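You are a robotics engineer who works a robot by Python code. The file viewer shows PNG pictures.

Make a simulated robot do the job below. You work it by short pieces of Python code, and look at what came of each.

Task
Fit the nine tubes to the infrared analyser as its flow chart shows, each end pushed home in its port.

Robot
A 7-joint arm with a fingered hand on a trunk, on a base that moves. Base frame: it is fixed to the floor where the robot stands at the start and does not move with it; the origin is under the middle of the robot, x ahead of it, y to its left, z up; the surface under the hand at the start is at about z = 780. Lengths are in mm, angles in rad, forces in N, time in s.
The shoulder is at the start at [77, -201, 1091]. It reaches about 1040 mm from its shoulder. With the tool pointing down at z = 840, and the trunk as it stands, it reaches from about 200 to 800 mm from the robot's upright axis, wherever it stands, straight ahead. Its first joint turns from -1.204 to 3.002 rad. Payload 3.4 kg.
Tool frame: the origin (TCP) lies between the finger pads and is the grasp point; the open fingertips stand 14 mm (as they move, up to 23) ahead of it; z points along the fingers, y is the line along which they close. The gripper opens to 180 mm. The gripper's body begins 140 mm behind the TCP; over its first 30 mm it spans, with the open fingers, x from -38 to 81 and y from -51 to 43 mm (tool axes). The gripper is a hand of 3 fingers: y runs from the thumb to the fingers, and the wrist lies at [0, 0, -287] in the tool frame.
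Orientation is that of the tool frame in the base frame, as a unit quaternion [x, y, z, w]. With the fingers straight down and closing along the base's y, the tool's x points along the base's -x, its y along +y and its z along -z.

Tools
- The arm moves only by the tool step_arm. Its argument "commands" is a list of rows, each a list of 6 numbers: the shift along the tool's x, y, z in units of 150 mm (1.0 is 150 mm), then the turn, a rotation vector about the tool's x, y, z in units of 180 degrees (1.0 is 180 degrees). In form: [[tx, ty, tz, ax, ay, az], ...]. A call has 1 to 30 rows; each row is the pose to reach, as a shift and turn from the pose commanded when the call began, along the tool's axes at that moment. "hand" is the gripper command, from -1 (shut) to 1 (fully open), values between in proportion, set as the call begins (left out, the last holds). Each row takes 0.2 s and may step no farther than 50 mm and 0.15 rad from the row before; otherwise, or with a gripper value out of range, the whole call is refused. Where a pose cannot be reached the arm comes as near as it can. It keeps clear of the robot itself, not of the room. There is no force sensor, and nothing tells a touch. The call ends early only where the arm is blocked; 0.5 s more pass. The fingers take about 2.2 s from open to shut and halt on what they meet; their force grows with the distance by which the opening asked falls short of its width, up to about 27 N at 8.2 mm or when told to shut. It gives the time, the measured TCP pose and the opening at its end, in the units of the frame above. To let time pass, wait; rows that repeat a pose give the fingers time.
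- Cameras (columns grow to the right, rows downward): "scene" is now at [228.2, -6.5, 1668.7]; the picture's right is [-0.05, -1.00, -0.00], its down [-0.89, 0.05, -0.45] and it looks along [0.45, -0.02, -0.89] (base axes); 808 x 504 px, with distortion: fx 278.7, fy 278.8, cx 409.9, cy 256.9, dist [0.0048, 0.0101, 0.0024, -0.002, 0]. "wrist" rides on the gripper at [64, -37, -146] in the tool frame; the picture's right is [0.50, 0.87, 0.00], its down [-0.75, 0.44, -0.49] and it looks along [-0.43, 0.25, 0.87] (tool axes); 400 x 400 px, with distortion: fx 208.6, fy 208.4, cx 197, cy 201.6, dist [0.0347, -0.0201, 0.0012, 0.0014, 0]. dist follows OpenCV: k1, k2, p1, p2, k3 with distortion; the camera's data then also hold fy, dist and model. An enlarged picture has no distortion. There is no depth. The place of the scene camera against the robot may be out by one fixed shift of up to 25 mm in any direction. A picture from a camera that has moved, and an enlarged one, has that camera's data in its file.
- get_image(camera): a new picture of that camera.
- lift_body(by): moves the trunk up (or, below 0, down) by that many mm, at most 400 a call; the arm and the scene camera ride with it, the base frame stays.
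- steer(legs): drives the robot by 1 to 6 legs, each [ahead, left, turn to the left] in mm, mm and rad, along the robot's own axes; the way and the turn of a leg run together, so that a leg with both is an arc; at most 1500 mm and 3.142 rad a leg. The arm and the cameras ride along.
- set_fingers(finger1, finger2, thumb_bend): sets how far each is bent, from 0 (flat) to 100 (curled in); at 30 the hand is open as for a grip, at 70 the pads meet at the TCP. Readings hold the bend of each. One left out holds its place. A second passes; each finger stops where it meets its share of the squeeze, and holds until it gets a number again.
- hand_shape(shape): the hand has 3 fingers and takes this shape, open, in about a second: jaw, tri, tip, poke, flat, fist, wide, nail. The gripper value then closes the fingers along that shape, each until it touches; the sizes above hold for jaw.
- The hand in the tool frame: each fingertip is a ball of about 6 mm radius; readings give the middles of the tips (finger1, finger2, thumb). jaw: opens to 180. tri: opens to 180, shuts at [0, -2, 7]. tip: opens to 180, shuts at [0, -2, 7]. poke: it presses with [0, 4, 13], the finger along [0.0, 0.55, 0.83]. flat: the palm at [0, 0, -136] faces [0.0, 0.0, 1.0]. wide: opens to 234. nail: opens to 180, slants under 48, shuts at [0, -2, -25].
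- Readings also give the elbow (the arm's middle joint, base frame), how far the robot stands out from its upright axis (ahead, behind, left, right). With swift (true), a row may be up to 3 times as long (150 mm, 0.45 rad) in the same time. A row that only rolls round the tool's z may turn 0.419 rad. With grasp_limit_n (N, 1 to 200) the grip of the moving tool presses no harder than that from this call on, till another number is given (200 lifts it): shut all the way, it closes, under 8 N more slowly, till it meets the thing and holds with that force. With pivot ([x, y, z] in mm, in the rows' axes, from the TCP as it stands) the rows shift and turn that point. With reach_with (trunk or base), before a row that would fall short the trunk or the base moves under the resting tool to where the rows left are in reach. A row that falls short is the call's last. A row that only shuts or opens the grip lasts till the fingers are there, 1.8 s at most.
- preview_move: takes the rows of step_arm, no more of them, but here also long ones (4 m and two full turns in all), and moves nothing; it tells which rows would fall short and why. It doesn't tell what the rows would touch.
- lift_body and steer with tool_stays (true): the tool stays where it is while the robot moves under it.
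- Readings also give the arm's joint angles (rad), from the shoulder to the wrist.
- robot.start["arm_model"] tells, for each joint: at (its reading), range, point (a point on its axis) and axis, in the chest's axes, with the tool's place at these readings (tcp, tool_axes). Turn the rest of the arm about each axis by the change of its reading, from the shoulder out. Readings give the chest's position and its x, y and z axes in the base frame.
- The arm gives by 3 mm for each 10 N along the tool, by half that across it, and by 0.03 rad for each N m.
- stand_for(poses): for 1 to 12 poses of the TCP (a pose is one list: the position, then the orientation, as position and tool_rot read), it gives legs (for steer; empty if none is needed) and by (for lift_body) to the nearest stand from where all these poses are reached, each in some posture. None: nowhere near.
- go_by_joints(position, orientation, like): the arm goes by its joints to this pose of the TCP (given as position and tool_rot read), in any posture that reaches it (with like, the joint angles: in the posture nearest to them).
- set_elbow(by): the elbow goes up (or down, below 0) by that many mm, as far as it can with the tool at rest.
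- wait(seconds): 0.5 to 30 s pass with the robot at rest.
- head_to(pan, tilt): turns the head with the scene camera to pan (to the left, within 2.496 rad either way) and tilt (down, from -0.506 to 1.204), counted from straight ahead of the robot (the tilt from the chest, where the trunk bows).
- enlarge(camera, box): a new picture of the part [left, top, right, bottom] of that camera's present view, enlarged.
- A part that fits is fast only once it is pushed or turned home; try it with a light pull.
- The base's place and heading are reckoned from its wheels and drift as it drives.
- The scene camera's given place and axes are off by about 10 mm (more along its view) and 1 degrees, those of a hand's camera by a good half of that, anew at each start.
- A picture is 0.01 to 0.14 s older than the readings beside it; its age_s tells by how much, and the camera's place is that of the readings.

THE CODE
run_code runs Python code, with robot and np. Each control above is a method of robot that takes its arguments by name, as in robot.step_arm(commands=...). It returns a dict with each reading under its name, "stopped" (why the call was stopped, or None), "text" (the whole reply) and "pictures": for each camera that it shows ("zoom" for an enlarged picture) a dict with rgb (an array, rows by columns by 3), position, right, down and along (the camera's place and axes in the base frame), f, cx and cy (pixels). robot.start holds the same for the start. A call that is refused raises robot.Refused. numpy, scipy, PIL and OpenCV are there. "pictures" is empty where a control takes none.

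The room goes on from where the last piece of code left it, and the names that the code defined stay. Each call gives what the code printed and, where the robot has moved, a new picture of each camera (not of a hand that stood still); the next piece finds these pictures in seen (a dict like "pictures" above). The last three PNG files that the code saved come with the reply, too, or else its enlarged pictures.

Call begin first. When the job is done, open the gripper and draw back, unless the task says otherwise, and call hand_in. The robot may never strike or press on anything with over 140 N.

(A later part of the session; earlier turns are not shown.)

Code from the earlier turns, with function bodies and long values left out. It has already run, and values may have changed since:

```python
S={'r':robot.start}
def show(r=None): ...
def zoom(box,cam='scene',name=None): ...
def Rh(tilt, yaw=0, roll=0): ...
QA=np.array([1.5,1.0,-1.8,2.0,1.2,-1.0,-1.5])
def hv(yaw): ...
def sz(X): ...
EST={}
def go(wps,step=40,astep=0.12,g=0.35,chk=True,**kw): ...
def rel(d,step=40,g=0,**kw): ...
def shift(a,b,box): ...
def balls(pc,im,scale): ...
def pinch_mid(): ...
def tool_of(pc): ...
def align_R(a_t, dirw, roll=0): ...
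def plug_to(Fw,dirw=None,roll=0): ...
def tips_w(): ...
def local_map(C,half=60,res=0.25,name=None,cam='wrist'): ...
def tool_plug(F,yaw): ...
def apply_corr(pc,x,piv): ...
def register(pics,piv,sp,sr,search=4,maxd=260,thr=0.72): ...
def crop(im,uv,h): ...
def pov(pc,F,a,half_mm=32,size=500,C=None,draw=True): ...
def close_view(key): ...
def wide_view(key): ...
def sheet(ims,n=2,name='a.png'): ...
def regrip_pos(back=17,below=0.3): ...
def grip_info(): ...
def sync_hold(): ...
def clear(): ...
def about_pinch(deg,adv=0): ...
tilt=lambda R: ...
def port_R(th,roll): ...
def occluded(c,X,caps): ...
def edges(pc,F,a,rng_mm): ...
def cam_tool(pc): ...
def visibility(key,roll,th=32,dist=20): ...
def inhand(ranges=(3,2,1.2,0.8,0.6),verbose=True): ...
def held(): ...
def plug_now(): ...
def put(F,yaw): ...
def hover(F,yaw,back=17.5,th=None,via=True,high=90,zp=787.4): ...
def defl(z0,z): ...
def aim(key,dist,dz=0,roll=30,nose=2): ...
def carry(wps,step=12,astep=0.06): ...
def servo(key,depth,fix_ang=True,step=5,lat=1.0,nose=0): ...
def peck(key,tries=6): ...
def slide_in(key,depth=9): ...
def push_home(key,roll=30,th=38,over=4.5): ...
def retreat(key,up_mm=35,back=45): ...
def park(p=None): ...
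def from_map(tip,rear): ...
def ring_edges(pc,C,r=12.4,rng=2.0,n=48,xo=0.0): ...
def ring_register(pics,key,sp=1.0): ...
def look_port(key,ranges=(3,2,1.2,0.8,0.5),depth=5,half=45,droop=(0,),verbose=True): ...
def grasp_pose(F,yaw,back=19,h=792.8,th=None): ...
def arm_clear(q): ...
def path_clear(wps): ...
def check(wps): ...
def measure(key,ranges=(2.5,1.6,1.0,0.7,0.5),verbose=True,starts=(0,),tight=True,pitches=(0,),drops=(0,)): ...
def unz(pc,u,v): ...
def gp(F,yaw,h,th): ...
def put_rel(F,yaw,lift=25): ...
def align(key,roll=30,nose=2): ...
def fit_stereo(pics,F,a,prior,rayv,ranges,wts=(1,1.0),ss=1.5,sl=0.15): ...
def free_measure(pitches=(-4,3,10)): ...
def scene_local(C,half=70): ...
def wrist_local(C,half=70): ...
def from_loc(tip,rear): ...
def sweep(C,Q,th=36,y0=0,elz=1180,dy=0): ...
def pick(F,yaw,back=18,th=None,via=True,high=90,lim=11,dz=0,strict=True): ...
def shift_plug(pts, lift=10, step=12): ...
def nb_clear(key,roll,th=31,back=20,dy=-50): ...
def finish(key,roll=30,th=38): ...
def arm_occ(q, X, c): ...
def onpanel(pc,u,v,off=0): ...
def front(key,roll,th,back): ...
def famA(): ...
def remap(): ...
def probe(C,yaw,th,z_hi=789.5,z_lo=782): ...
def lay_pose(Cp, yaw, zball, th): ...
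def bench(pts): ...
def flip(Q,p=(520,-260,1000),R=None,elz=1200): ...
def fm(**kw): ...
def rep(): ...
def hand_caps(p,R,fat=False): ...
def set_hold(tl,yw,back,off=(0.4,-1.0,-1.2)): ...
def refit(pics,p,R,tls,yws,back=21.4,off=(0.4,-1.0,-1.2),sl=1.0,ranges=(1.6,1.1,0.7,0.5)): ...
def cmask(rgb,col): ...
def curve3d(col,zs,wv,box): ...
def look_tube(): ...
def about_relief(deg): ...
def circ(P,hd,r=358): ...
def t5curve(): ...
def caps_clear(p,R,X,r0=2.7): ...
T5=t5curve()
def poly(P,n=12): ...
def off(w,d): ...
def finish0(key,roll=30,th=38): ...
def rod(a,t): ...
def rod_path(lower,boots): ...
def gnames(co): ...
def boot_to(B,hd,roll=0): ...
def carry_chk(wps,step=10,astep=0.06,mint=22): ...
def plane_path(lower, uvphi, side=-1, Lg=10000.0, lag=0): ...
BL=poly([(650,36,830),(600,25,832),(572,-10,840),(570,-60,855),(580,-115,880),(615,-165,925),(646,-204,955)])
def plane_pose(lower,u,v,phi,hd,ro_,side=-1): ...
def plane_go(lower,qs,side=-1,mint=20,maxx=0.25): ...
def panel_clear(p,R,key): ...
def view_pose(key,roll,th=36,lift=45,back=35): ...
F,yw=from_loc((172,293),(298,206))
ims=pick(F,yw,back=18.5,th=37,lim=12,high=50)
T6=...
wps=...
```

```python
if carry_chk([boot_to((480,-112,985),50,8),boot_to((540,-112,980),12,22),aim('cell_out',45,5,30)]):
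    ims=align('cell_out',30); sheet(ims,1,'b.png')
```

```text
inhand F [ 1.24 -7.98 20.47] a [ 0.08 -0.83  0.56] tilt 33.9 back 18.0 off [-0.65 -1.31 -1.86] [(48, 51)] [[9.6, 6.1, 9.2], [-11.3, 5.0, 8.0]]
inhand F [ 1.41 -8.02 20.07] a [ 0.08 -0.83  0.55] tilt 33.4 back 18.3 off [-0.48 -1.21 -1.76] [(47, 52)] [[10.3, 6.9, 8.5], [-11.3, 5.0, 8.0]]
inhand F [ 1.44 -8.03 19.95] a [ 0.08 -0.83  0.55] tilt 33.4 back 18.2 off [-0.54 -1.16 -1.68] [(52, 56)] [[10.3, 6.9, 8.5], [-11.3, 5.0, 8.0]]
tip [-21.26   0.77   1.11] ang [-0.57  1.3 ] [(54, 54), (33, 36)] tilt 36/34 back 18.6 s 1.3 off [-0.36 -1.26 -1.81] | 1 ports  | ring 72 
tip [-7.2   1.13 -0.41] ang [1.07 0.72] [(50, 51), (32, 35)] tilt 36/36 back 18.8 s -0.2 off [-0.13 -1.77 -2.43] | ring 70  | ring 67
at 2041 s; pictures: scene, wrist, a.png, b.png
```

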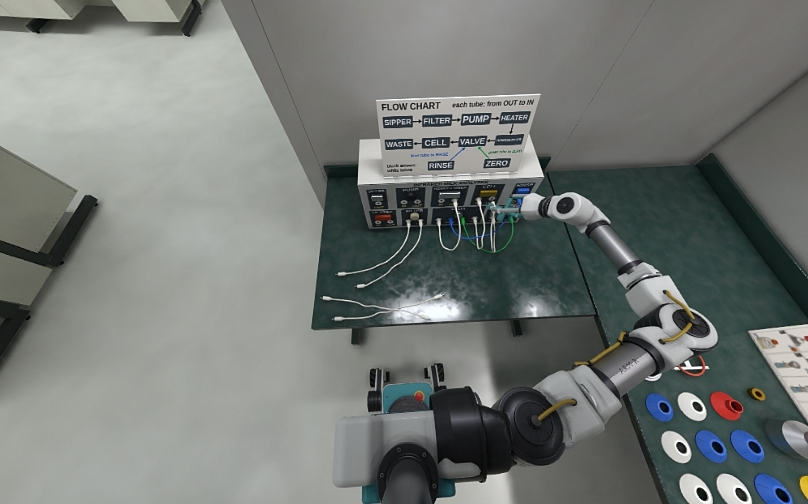

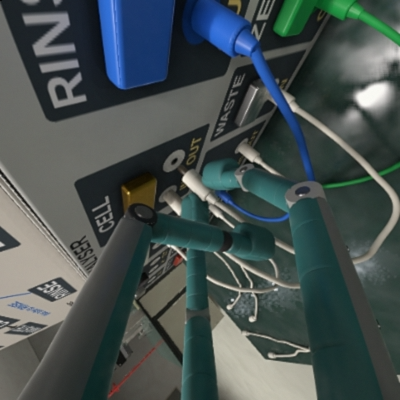

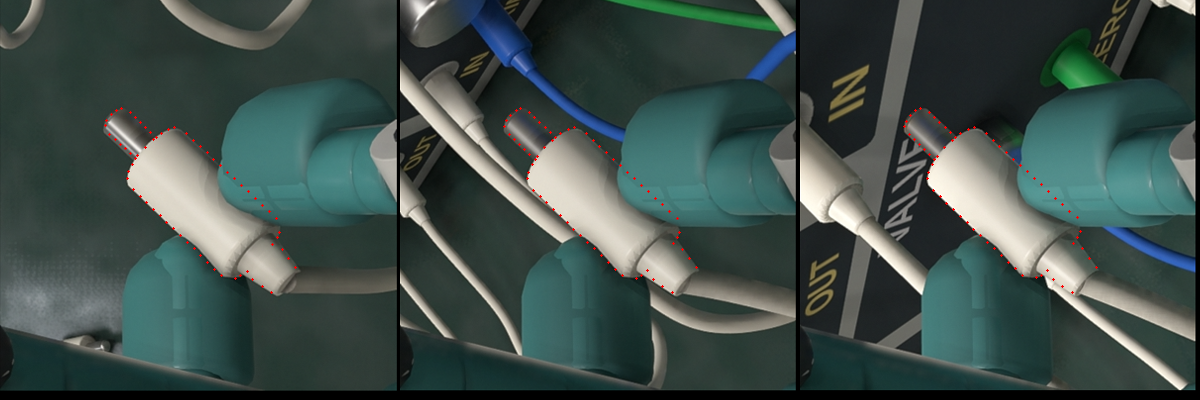

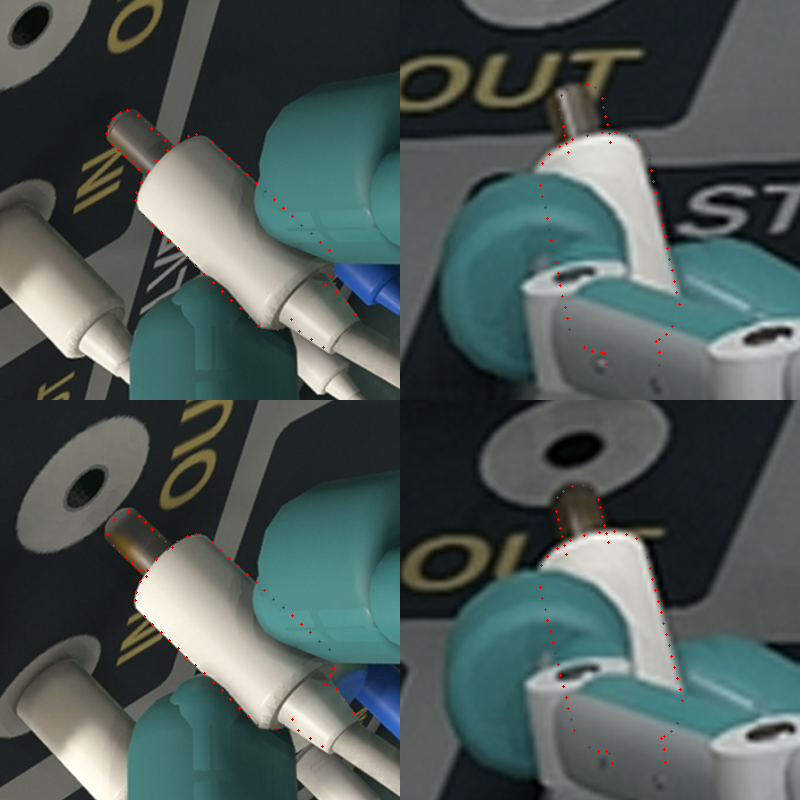

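```python
finish0('cell_out',30,38)
```

```text
tip [-3.88 -0.47 -0.7 ] ang [1.31 0.46] [(53, 54), (32, 36)] tilt 36/36 back 18.7 s -0.2 off [-0.21 -1.75 -2.37] | ring 67  | ring 66 
tip [-2.67  0.11 -0.34] ang [0.99 0.79] [(52, 53), (34, 37)] tilt 36/36 back 18.5 s -0.1 off [-0.28 -1.73 -2.38] | ring 66  | ring 67 
tip [ 0.38  0.33 -0.64] ang [1.41 0.23] [(47, 48), (28, 30)] tilt 36/36 back 18.8 s -0.6 off [-0.16 -1.81 -2.43] | ring 66  | ring 61 
ENTERED
gap 1.19 F off [-0.34  0.14] ang [ 2.78 -1.04] [(37, 38), (20, 20)] | ring 58 [ 0.06 -0.14 -1.06] | ring 46 [-0.57  0
   back 18.5 off [-0.43 -1.47 -1.84] [[10.3, 6.9, 8.5], [-11.3, 5.0, 8.0]]
gap 3.79 F off [ 0.37 -0.56] ang [-3.9   4.04] [(49, 49), (21, 21)] | ring 58 [ 0.   -0.34 -0.98] | ring 51 [-0.86  0
gap 3.81 F off [ 0.37 -0.52] ang [-3.73  4.01] [(47, 47), (32, 33)] | ring 58 [-0.15  0.65  0.25] | ring 60 [-3.25  1
regrip corr [-1.27  0.15  0.01]
gap 1.07 F off [ 0.2  -0.16] ang [-1.32  1.96] [(40, 40), (25, 25)] | ring 57 [ 0.7 -0.2  0. ] | ring 50 [-2.54  1
   back 19.2 off [0.02 0.26 0.36] [[10.2, 4.3, 8.3], [-9.9, 4.8, 8.8]]
gap 0.06 F off [ 0.05 -0.03] ang [ 0.09 -0.05] [(30, 31), (15, 15)] | ring 57 [ 0.01 -0.86  0.19] | ring 47 [-1.55  1
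   back 19.1 off [-0.23  0.87  1.11] [[10.0, 7.4, 9.2], [-10.3, 6.9, 8.2]]
   arm give [-1.27 -1.74  1.45]
gap 0.07 F off [-0.01  0.01] ang [ 0.31 -0.16] [(35, 37), (26, 29)] | ring 57 [-0.15  0.08  0.91] | ring 59 [-3.62  2
LATCHED
at 2059 s; pictures: scene, wrist, a.png
```

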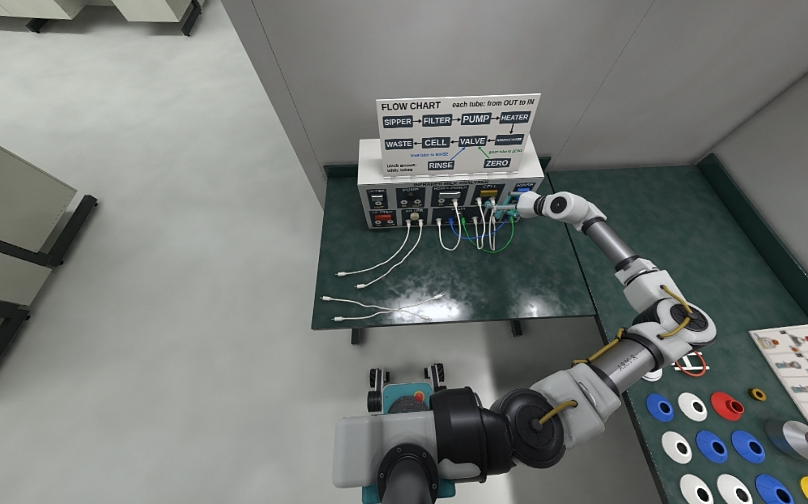

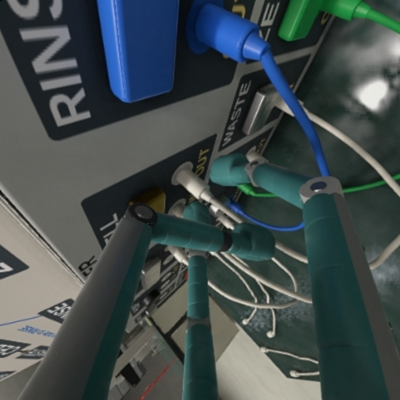

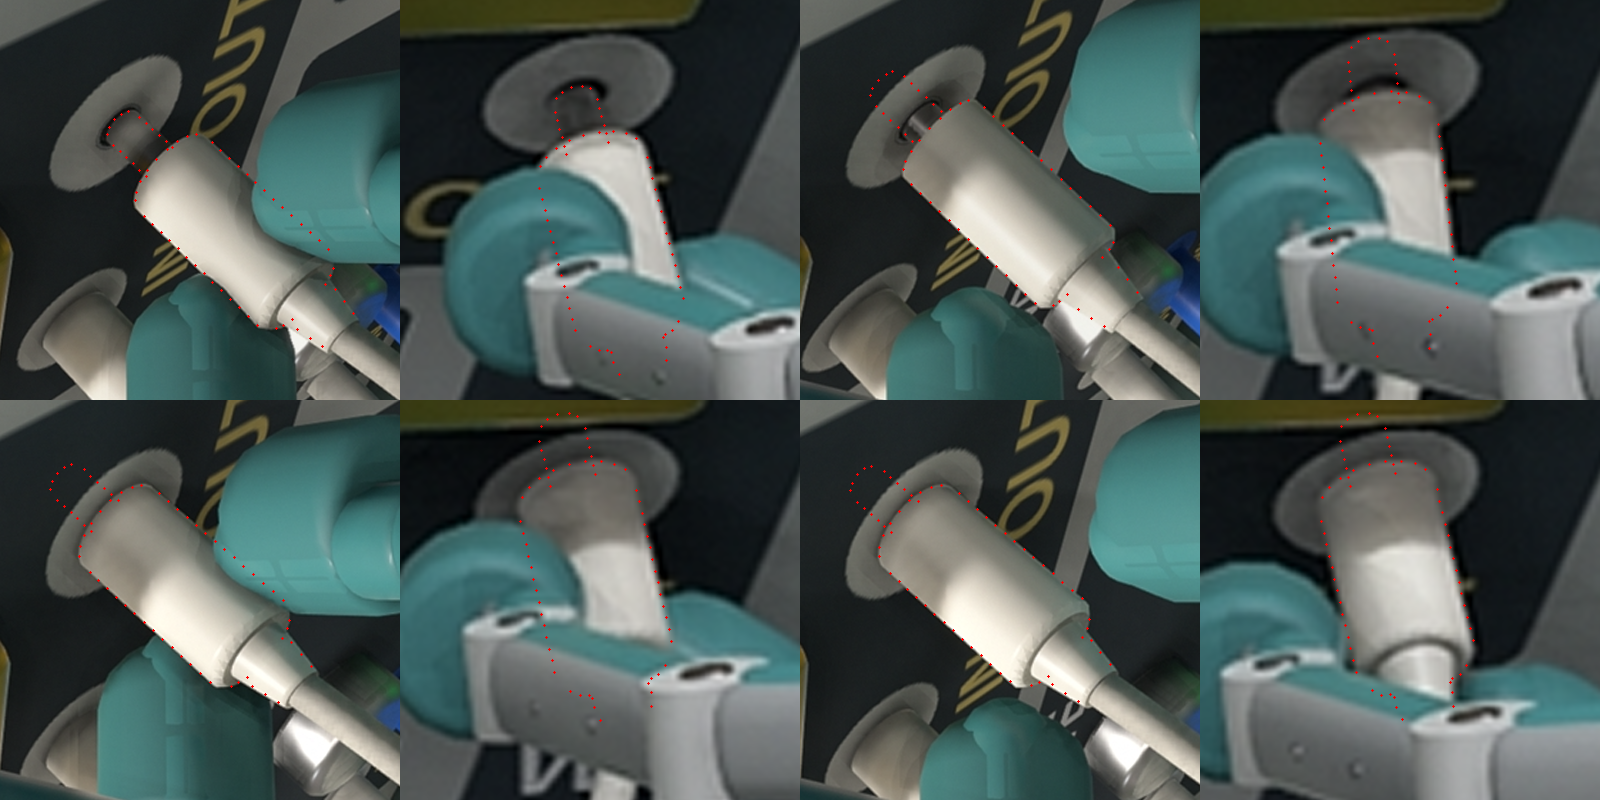

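```python
retreat('cell_out'); go([(EST['p']+[-40,0,40],None)],g=0.4); im=remap(); z=zoom([310,160,470,330],'scene','b.png'); show()
```

```text
t 2067.1
position [470.5, -331.2, 1033.6]
tool_rot [0.774, -0.543, 0.189, -0.266]
grip_width 50.2
bend [64.0, 64.0, 100.0]
fingertips [[16.9, 10.1, 6.7], [-17.4, 9.9, 6.4], [0.0, 54.0, -38.2]]
joint angles [1.51, 1.735, -1.482, 1.491, -1.147, 1.018, -0.714]
elbow [-49.6, -320.5, 1244.0]
robot x, y, heading [-49.1, 262.5, -0.004]
trunk travel left (down, up) [-341.0, 201.0]
at 2067 s; pictures: scene, wrist, a.png, b.png
```

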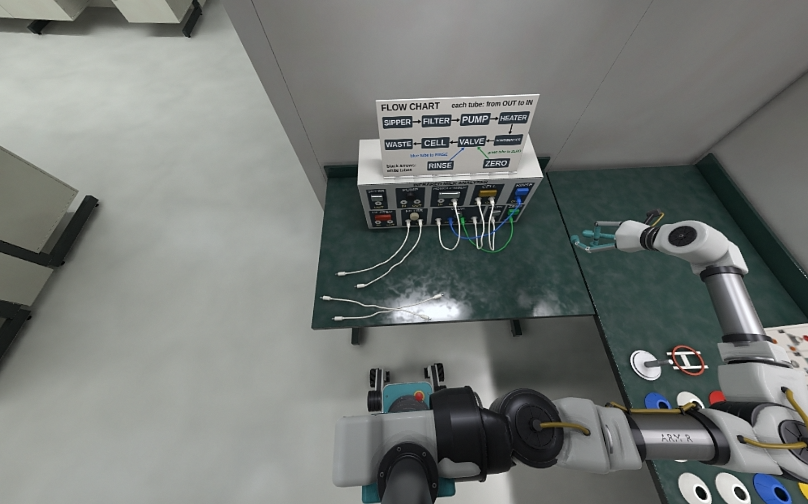

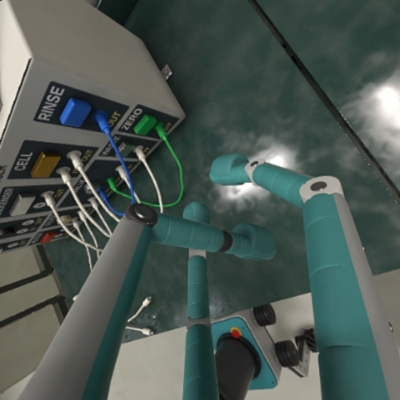

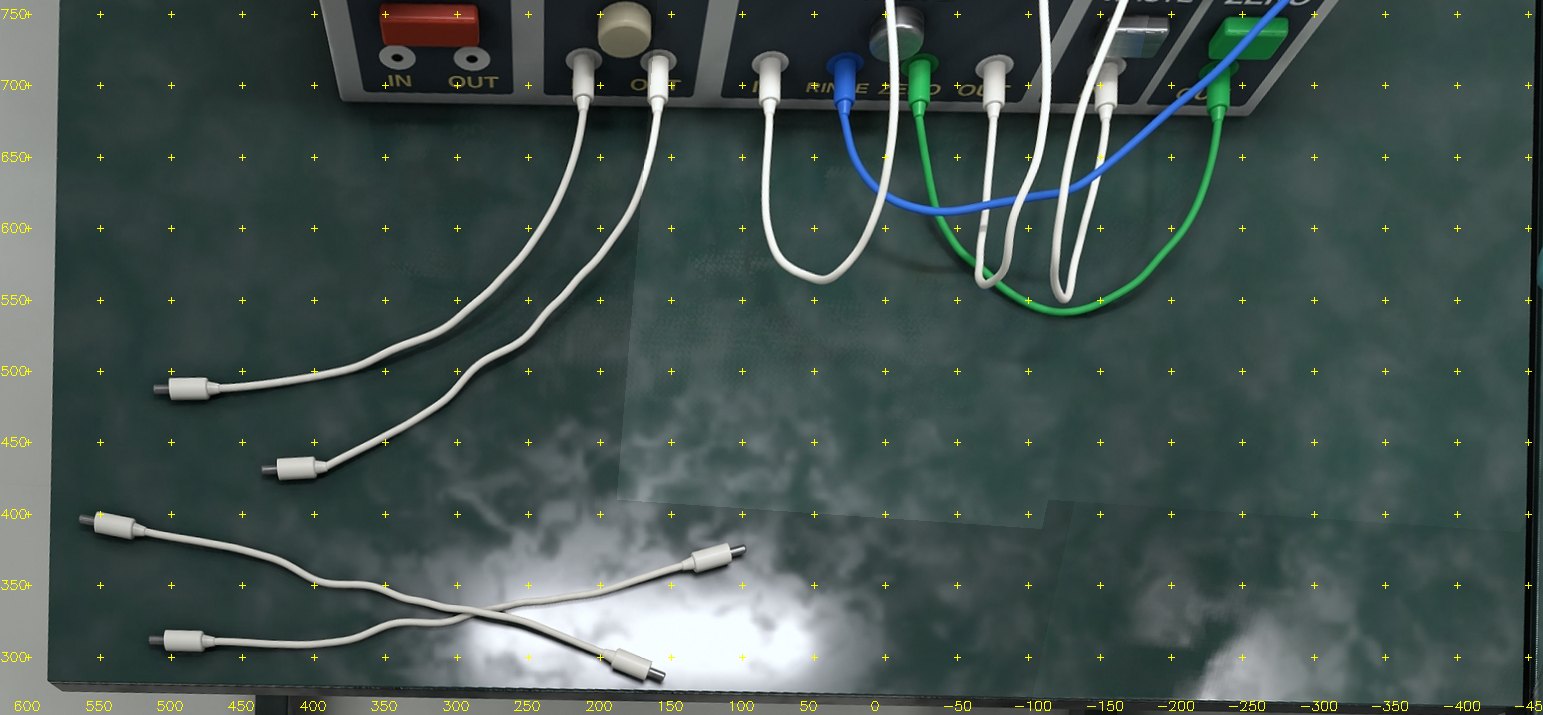

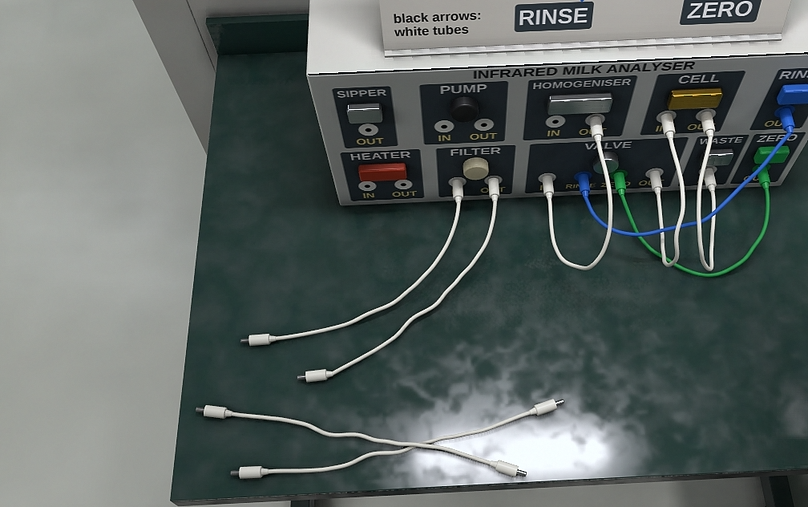

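```python
for D in (125,166,203,236,270):
    print('D',D); _=plane_path('heater_in',[(120,D,30),(50,D,30),(14,D,30)])
```

```text
D 125
u 120 v 125 phi 30 -> free heading 111 boot [533. 231. 893.] apex u 120
u 50 v 125 phi 30 -> free heading 124 boot [603. 229. 893.] apex u 50
u 14 v 125 phi 30 -> free heading 147 boot [639. 229. 893.] apex u 41
D 166
u 120 v 166 phi 30 -> free heading 140 boot [532. 195. 913.] apex u 120
u 50 v 166 phi 30 -> free heading 157 boot [602. 194. 913.] apex u 51
u 14 v 166 phi 30 -> free heading -10 boot [638. 193. 913.] apex u 129
D 203
u 120 v 203 phi 30 -> free heading -57 boot [532. 163. 932.] apex u 161
u 50 v 203 phi 30 -> free heading -34 boot [602. 162. 932.] apex u 134
u 14 v 203 phi 30 -> free heading -26 boot [638. 161. 932.] apex u 117
D 236
u 120 v 236 phi 30 -> free heading -71 boot [531. 135. 948.] apex u 144
u 50 v 236 phi 30 -> free heading -49 boot [601. 133. 948.] apex u 118
u 14 v 236 phi 30 -> free heading -41 boot [637. 133. 948.] apex u 102
D 270
u 120 v 270 phi 30 -> free heading -89 boot [531. 105. 965.] apex u 121
u 50 v 270 phi 30 -> free heading -67 boot [601. 104. 965.] apex u 95
u 14 v 270 phi 30 -> free heading -59 boot [637. 103. 965.] apex u 81
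at 2067 s; pictures: none, as the robot has not moved
```

```python
F,yw=from_map((80,519),(135,528)); print(F,yw)
go([(np.array([420,-50,1010.]),Rh(35,50)),(np.array([400,300,980.]),Rh(35,75)),(np.array([395,520,900.]),Rh(36,80))],g=0.5); print(S['r']['joint angles'],S['r']['elbow'])
ims=pick(F,yw,back=19,th=37,lim=12,high=60); sheet(ims,3)
```

```text
[394.76 552.15 787.4 ] 80.70669140060288
[1.415, 0.239, -1.6, 1.693, -1.815, 0.897, 0.075] [354.5, 0.5, 1159.9]
plug [394.41 551.54 788.81] yaw 79.8 pitch 5.5 [(59, 62)] moved [-0.35 -0.61  1.41]
at table: shift [ 1.1   0.08 -0.06] [(52, 57)] z meas/cmd 798.4/798.9 finger defl [-0.1  -0.02] [-0.01 -0.01]
inhand F [ 0.34 -9.27 18.15] a [-0.01 -0.88  0.47] tilt 28.1 back 18.2 off [-0.39 -0.45 -0.85] [(53, 54)] [[10.9, 5.6, 8.9], [-10.8, 7.1, 8.5]]
at 2083 s; pictures: scene, wrist, a.png
```

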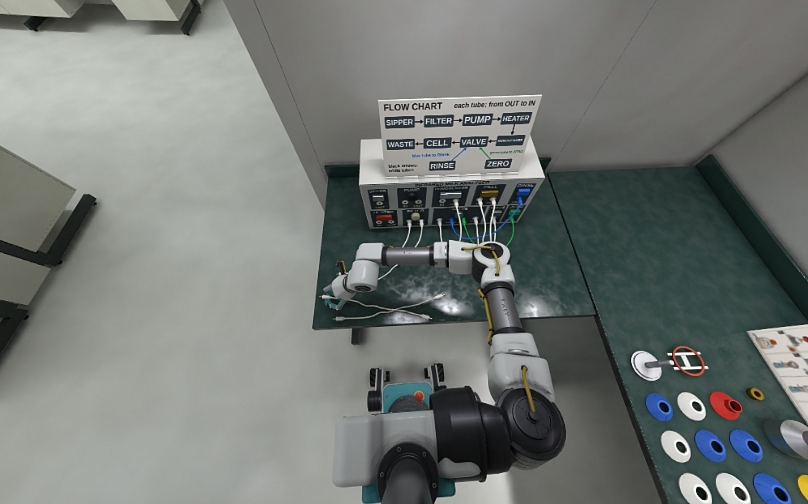

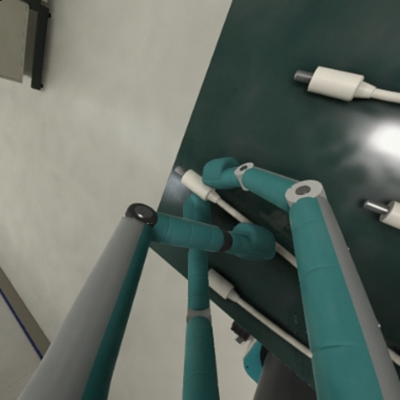

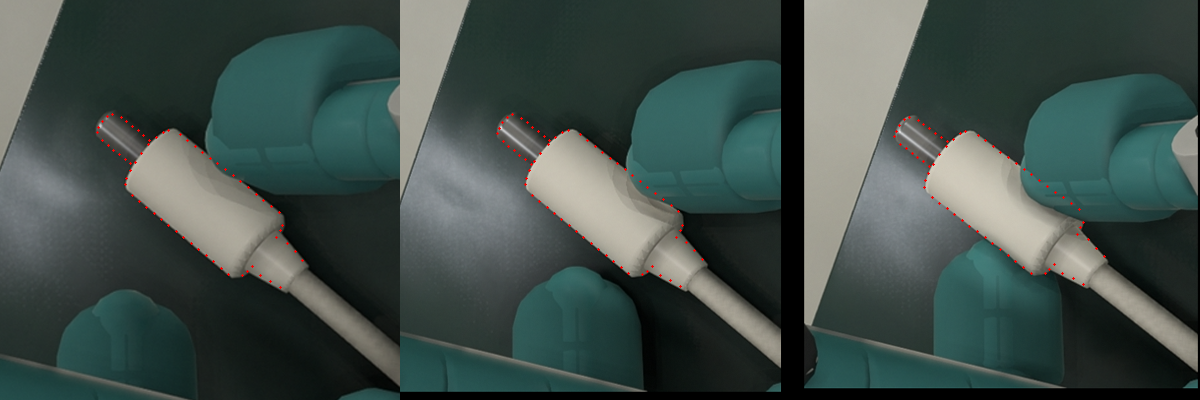

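```python
def hve(h,e): return hv(h)*np.cos(np.radians(e))+np.array([0,0,np.sin(np.radians(e))])
carry_chk([plug_to([415,545,845],hve(76,10)),plug_to([470,520,875],hve(64,15)),plug_to([540,460,875],hve(46,15))])
z=zoom([310,200,470,330],'scene','b.png')
```

```text
inhand F [ 0.49 -9.35 17.84] a [ 0.   -0.89  0.46] tilt 27.6 back 18.1 off [-0.43 -0.38 -0.72] [(55, 55)] [[10.9, 5.6, 8.9], [-10.8, 7.1, 8.5]]
inhand F [ 0.61 -9.51 17.41] a [ 0.   -0.89  0.45] tilt 26.6 back 18.1 off [-0.48 -0.31 -0.61] [(50, 51)] [[10.9, 5.6, 8.9], [-10.8, 7.1, 8.5]]
inhand F [ 0.36 -9.56 17.59] a [-0.   -0.9   0.44] tilt 26.1 back 18.2 off [-0.36 -0.43 -0.88] [(52, 54)] [[10.9, 5.6, 8.9], [-10.8, 7.1, 8.5]]
at 2093 s; pictures: scene, wrist, a.png, b.png
```

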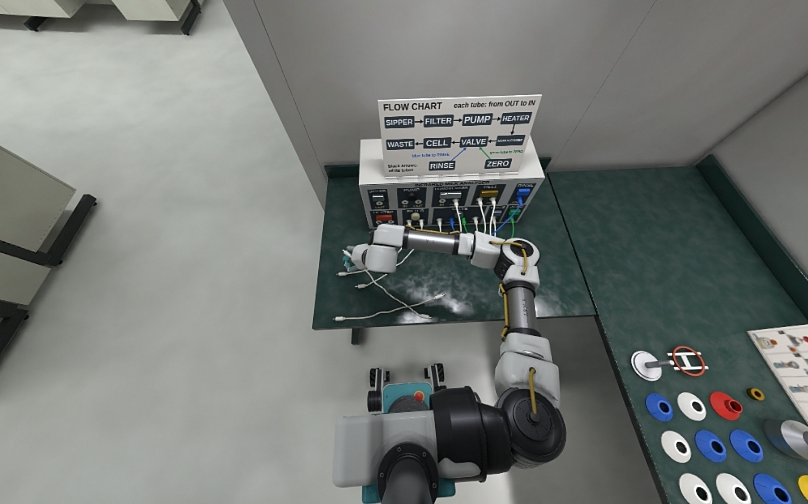

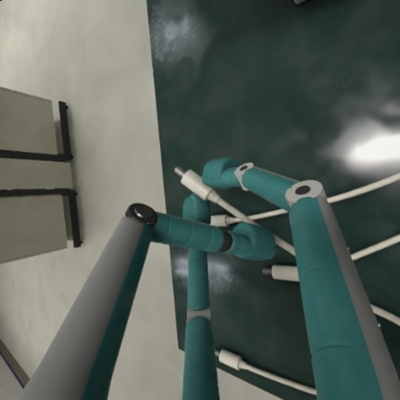

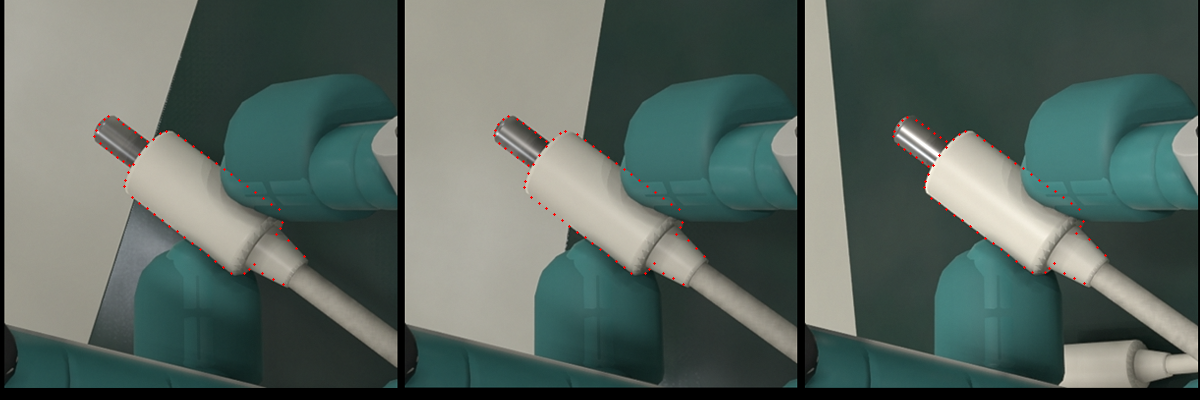

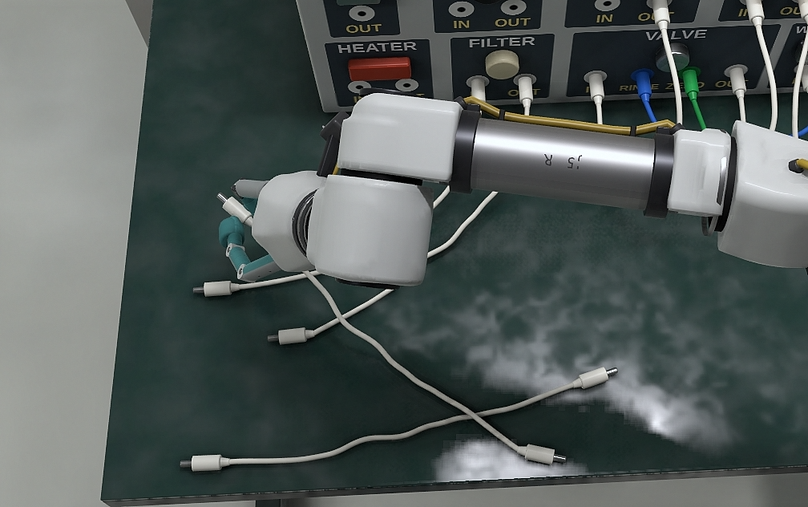

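```python
print(visibility('heater_out',27),nb_clear('heater_out',27,dy=-75))
if carry_chk([plug_to([590,390,868],hve(28,12),8),plug_to([615,325,850],hve(12,7),18),aim('heater_out',45,5,27)]):
    ims=align('heater_out',27); sheet(ims,1,'b.png')
```

```text
34/38 13.1
inhand F [ 0.38 -9.55 17.57] a [-0.   -0.89  0.45] tilt 26.5 back 18.2 off [-0.38 -0.37 -0.74] [(50, 52)] [[10.9, 5.6, 8.9], [-10.8, 7.1, 8.5]]
inhand F [-0.03 -9.1  18.67] a [-0.02 -0.87  0.49] tilt 29.1 back 18.4 off [-0.21 -0.59 -1.06] [(50, 53)] [[10.9, 5.6, 8.9], [-10.8, 7.1, 8.5]]
inhand F [ 0.27 -9.55 16.92] a [-0.02 -0.91  0.42] tilt 25.1 back 18.1 off [-0.01 -0.34 -0.73] [(49, 50)] [[10.9, 5.6, 8.9], [-9.5, 7.4, 8.1]]
tip [-22.49   0.72  -0.51] ang [-1.12  1.07] [(49, 51), (30, 35)] tilt 27/26 back 19.0 s -0.6 off [ 0.8  -1.03 -2.1 ] | 2 ports  | 5 ports 
tip [-8.12 -1.75 -0.24] ang [-3.38  3.45] [(51, 54), (28, 32)] tilt 28/23 back 18.7 s -0.6 off [ 1.14 -1.37 -3.21] | ring 72  | 5 ports
at 2104 s; pictures: scene, wrist, a.png, b.png
```

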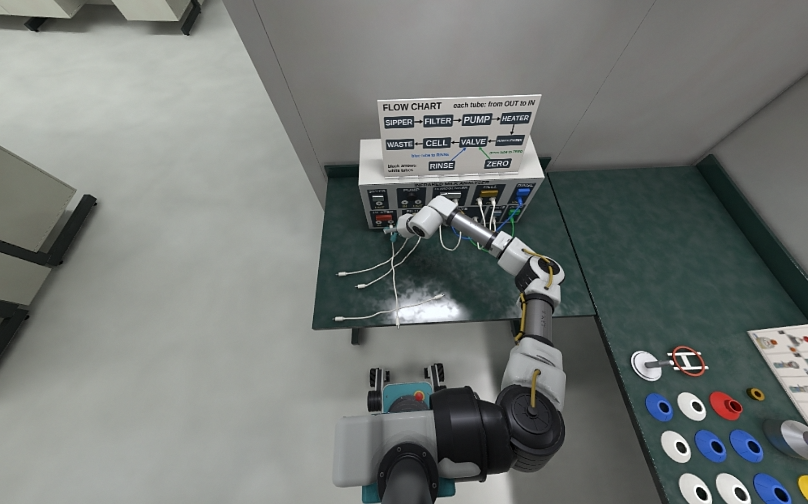

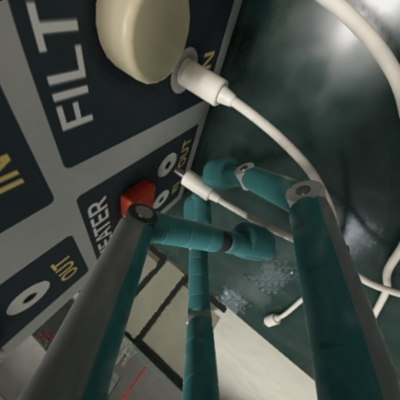

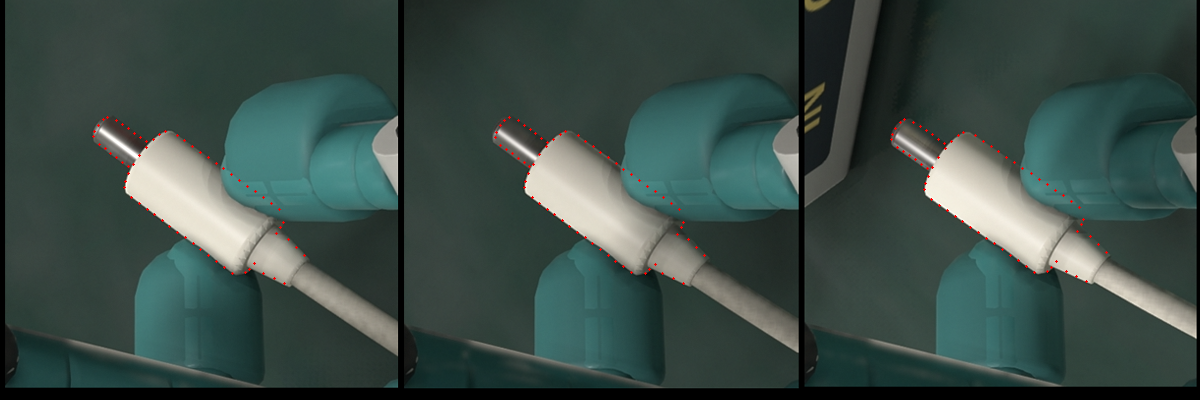

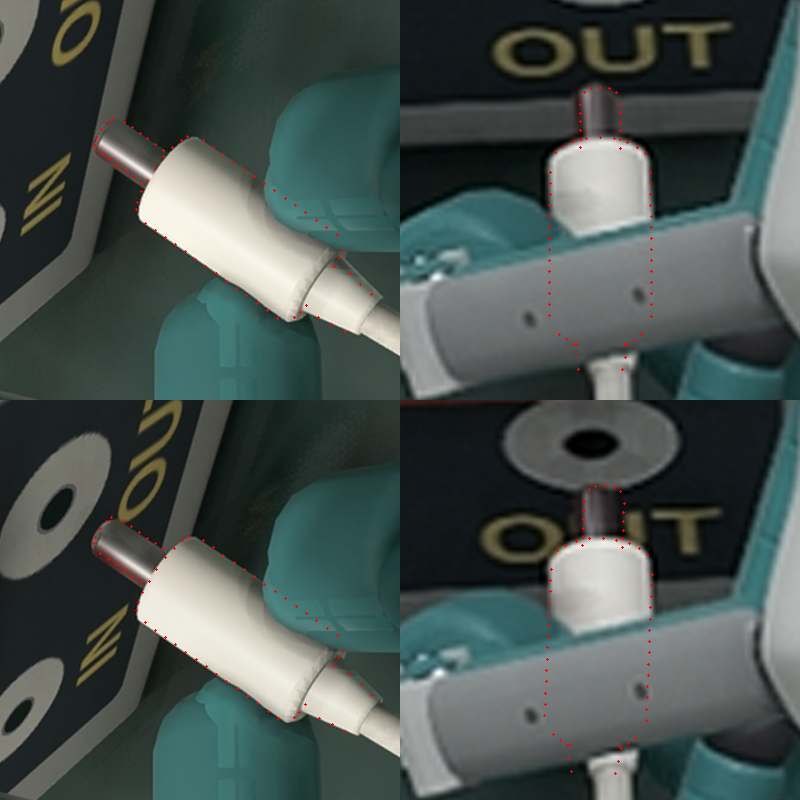

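```python
measure('heater_out',pitches=(-4,0,3))
finish0('heater_out',27,38)
```

```text
tip [-8.11 -1.75 -0.23] ang [-3.45  3.5 ] [(53, 55), (28, 32)] tilt 28/23 back 18.8 s -0.8 off [ 1.18 -1.4  -3.32] | ring 72  | 5 ports 
tip [-3.1   2.11 -0.16] ang [0.91 1.21] [(50, 50), (26, 33)] tilt 28/27 back 18.4 s 0.3 off [ 0.31 -0.81 -1.55] | ring 67  | 5 ports 
tip [-3.11  0.12 -0.44] ang [0.7  1.33] [(51, 51), (26, 32)] tilt 28/27 back 18.3 s 0.4 off [ 0.12 -0.62 -1.21] | ring 66  | 5 ports 
tip [ 1.94 -0.54  0.16] ang [1.49 1.95] [(45, 46), (23, 26)] tilt 28/27 back 18.4 s -0.1 off [ 0.25 -0.72 -1.39] | ring 67  | 4 ports 
ENTERED
gap 2.31 F off [-0.41 -0.25] ang [3.54 1.34] [(39, 39), (20, 21)] | ring 58 [ 0.97  0.47 -0.65] | 4 ports rms 0.02 
   back 17.8 off [-0.44 -0.47 -0.84] [[10.9, 5.6, 8.9], [-10.5, 6.9, 8.6]]
gap 3.39 F off [-0.23 -0.7 ] ang [2.77 4.36] [(48, 48), (24, 24)] | ring 59 [ 0.97  0.39 -0.56] | 4 ports rms 0.02 
gap 3.32 F off [-0.29 -0.61] ang [1.89 5.33] [(48, 49), (50, 50)] | ring 58 [-1.1  -0.    0.12] | 5 ports rms 0.02 
regrip corr [-0.1   0.58 -0.52]
gap 0.15 F off [-0.36 -0.  ] ang [2.58 1.22] [(34, 34), (36, 40)] | ring 57 [0.12 0.03 0.04] | 5 ports rms 0.02 
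   back 18.4 off [0.46 1.63 2.16] [[10.8, 3.5, 8.9], [-11.3, 5.4, 10.5]]
gap 0.11 F off [-0.05  0.06] ang [-0.19 -0.04] [(30, 31), (30, 36)] | ring 58 [-1.1   0.01 -0.1 ] | 5 ports rms 0.02 
   back 17.7 off [0.   1.62 2.11] [[9.0, 5.9, 8.9], [-10.7, 6.0, 10.3]]
   arm give [-1.81 -0.76  0.33]
gap 0.07 F off [-0.07  0.09] ang [-0.04  0.19] [(38, 38), (39, 40)] | ring 58 [-0.02  0.33 -1.64] | 5 ports rms 0.02 
LATCHED
at 2128 s; pictures: scene, wrist, a.png
```

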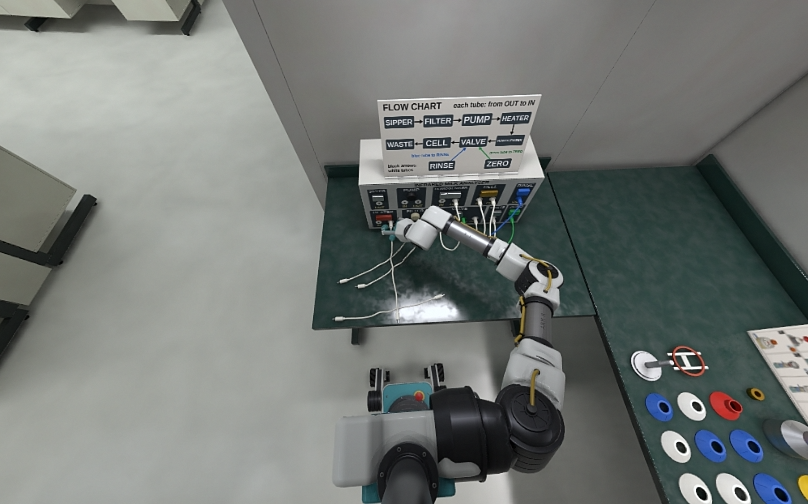

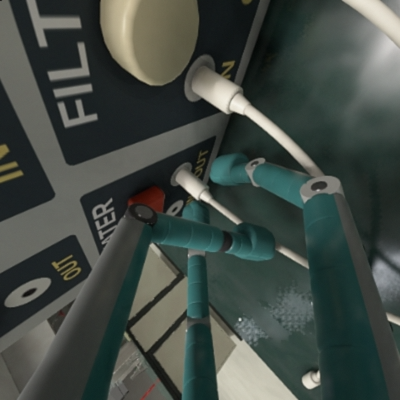

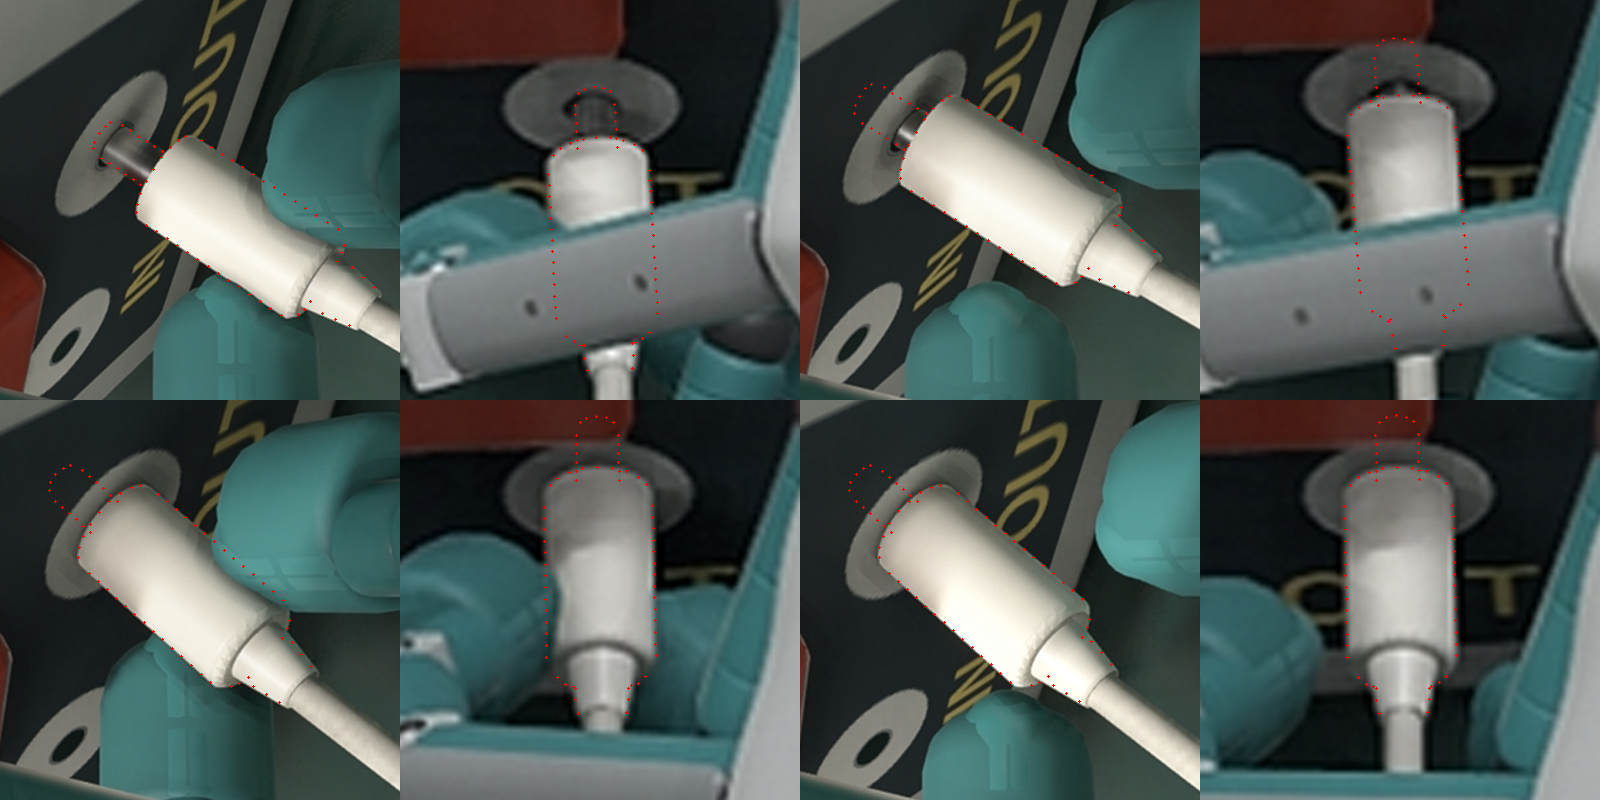

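```python
retreat('heater_out'); im=remap()
```

```text
at 2137 s; pictures: scene, wrist, a.png
```

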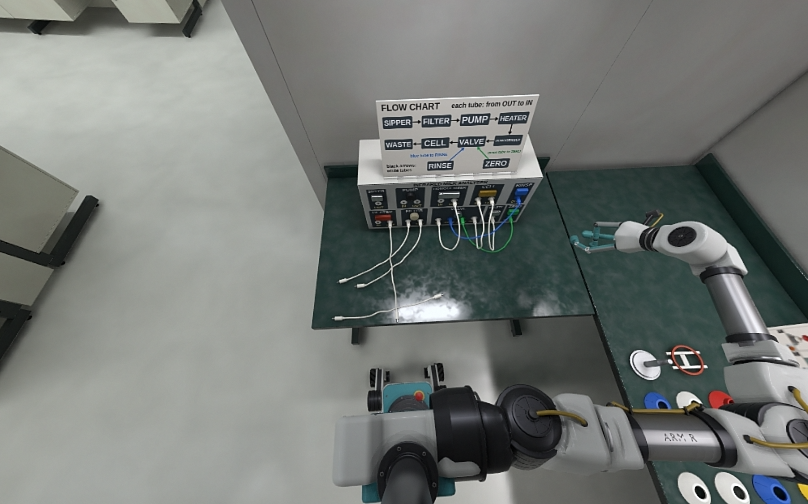

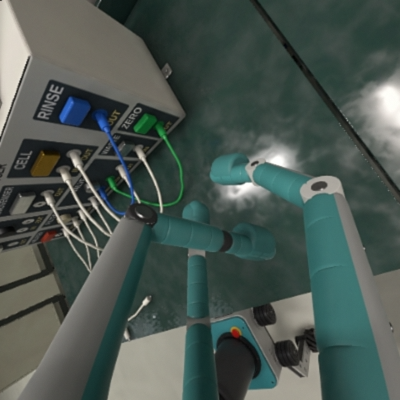

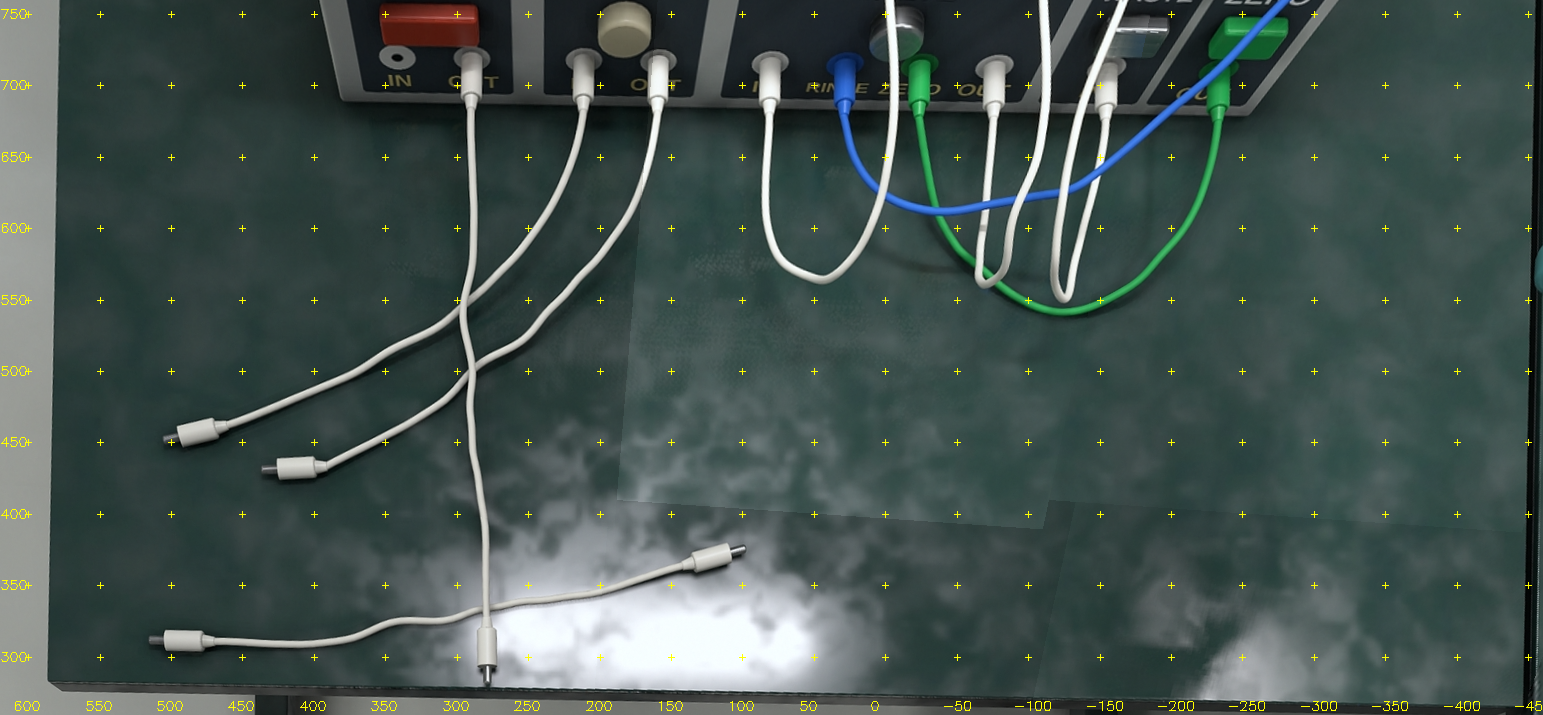

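```python
F,yw=from_map((488,684),(487,627)); print(F,yw)
flip(QA)
go([(np.array([440,-100,1010.]),Rh(28,-100)),(np.array([350,150,980.]),Rh(33,-165))],g=0.5); go([(np.array([305,275,900.]),Rh(36,-179))],g=0.5); print(S['r']['joint angles'],S['r']['elbow'])
ims=pick(F,yw,back=18.5,th=37,lim=12,high=60); sheet(ims,3)
```

```text
[293.65 278.62 787.4 ] -178.99491399474584
True [ 0.76  1.46 -0.71  2.07  1.08 -1.32 -2.18]
t: 2145.2
position: [520.0, -260.1, 999.1]
tool_rot: [-0.553, 0.792, -0.212, 0.149]
grip_width: 50.0
shape: fingers
bend: [64.0, 64.0, 100.0]
fingertips: [[17.1, 10.1, 7.0], [-17.2, 9.2, 8.4], [0.0, 5
[0.737, 1.475, -0.688, 2.093, 1.08, -1.311, -2.168] [36.1, -318.3, 1211.2]
[1.792, 0.307, -1.965, 1.833, 2.299, -1.344, 1.257] [352.8, -26.2, 1297.7]
plug [293.91 278.78 787.55] yaw 179.1 pitch 2.5 [(61, 62)] moved [0.26 0.16 0.15]
at table: shift [ 0.22  0.48 -0.36] [(64, 64)] z meas/cmd 799.2/798.9 finger defl [0.12 0.18] [ 0.99 -1.52]
inhand F [-1.17 -9.87 19.23] a [-0.03 -0.86  0.51] tilt 30.9 back 18.4 off [-0.45 -0.68 -1.17] [(55, 56)] [[10.3, 5.1, 8.4], [-12.3, 5.4, 8.8]]
at 2162 s; pictures: scene, wrist, a.png
```

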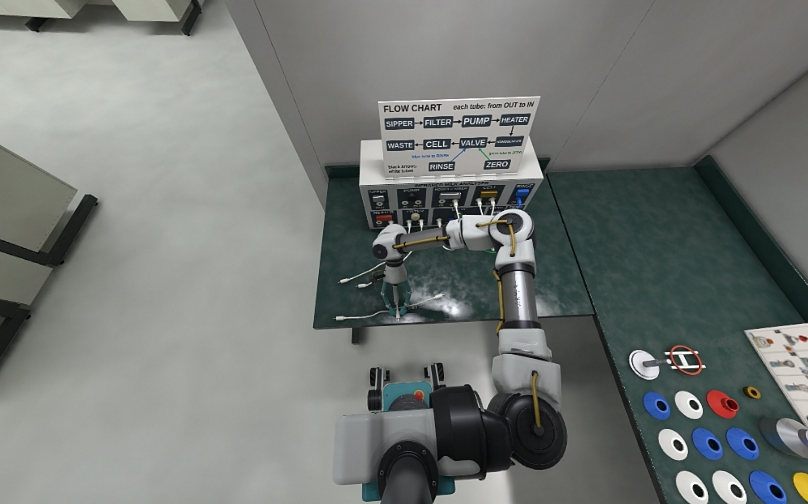

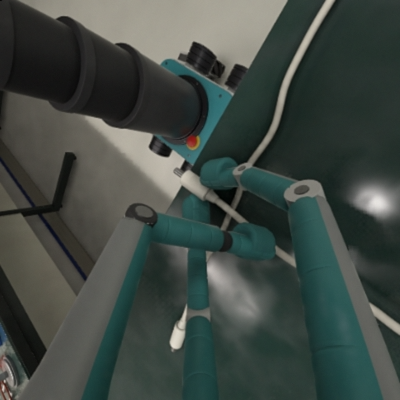

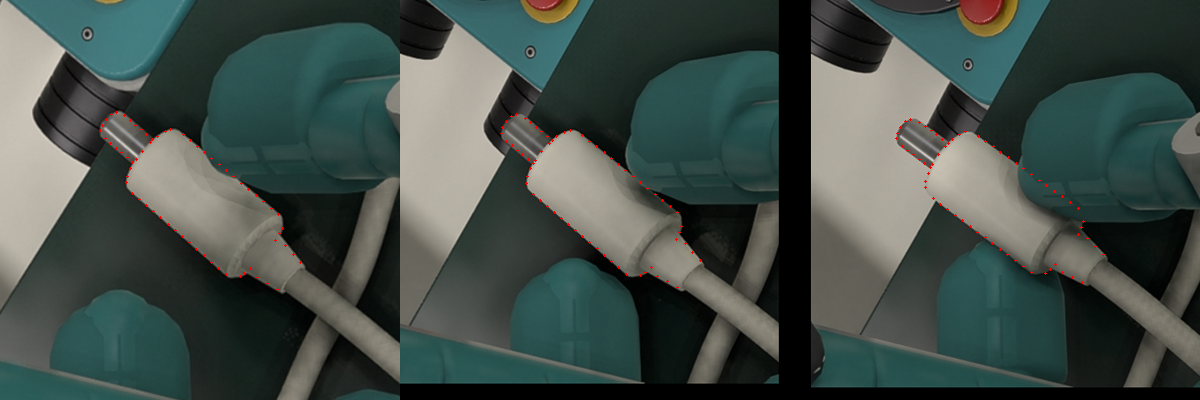

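```python
qs=[(312,40,25),(290,100,28),(250,160,30),(200,200,32),(140,225,32),(90,236,33),(56,238,33)]
wps=plane_path('heater_out',qs)
print([(float(caps_clear(p,R,T5))) for p,R in wps])
carry([plug_to([300,272,830],hv(-176))],step=8)
plane_go('heater_out',[(308,45,25,-165,5),(285,100,28,-145,12),(245,160,30,-115,20)])
z=zoom([330,190,490,330],'scene','b.png')
```

```text
u 312 v 40 phi 25 -> free heading -146 boot [341. 256. 847.] apex u 312
u 290 v 100 phi 28 -> free heading -129 boot [362. 204. 877.] apex u 290
u 250 v 160 phi 30 -> free heading -111 boot [402. 153. 910.] apex u 250
u 200 v 200 phi 32 -> free heading -93 boot [451. 121. 936.] apex u 200
u 140 v 225 phi 32 -> free heading -74 boot [511.  98. 949.] apex u 158
u 90 v 236 phi 33 -> free heading -60 boot [560.  90. 959.] apex u 134
u 56 v 238 phi 33 -> free heading -51 boot [594.  88. 960.] apex u 119
[220.7, 174.3, 118.8, 71.0, 31.3, 23.2, 21.4]
inhand F [ -1.23 -10.21  18.81] a [-0.04 -0.87  0.49] tilt 29.1 back 18.5 off [-0.46 -0.67 -1.24] [(45, 50)] [[10.3, 5.1, 8.4], [-12.3, 5.4, 8.8]]
inhand F [ -1.28 -10.21  19.09] a [-0.03 -0.87  0.49] tilt 29.1 back 18.6 off [-0.34 -0.79 -1.44] [(54, 54)] [[10.3, 5.1, 8.4], [-12.3, 5.4, 8.8]]
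inhand F [ -1.22 -10.22  18.8 ] a [-0.04 -0.87  0.49] tilt 29.0 back 18.5 off [-0.52 -0.66 -1.24] [(43, 43)] [[10.3, 5.1, 8.4], [-12.3, 5.4, 8.8]]
at 2172 s; pictures: scene, wrist, a.png, b.png
```

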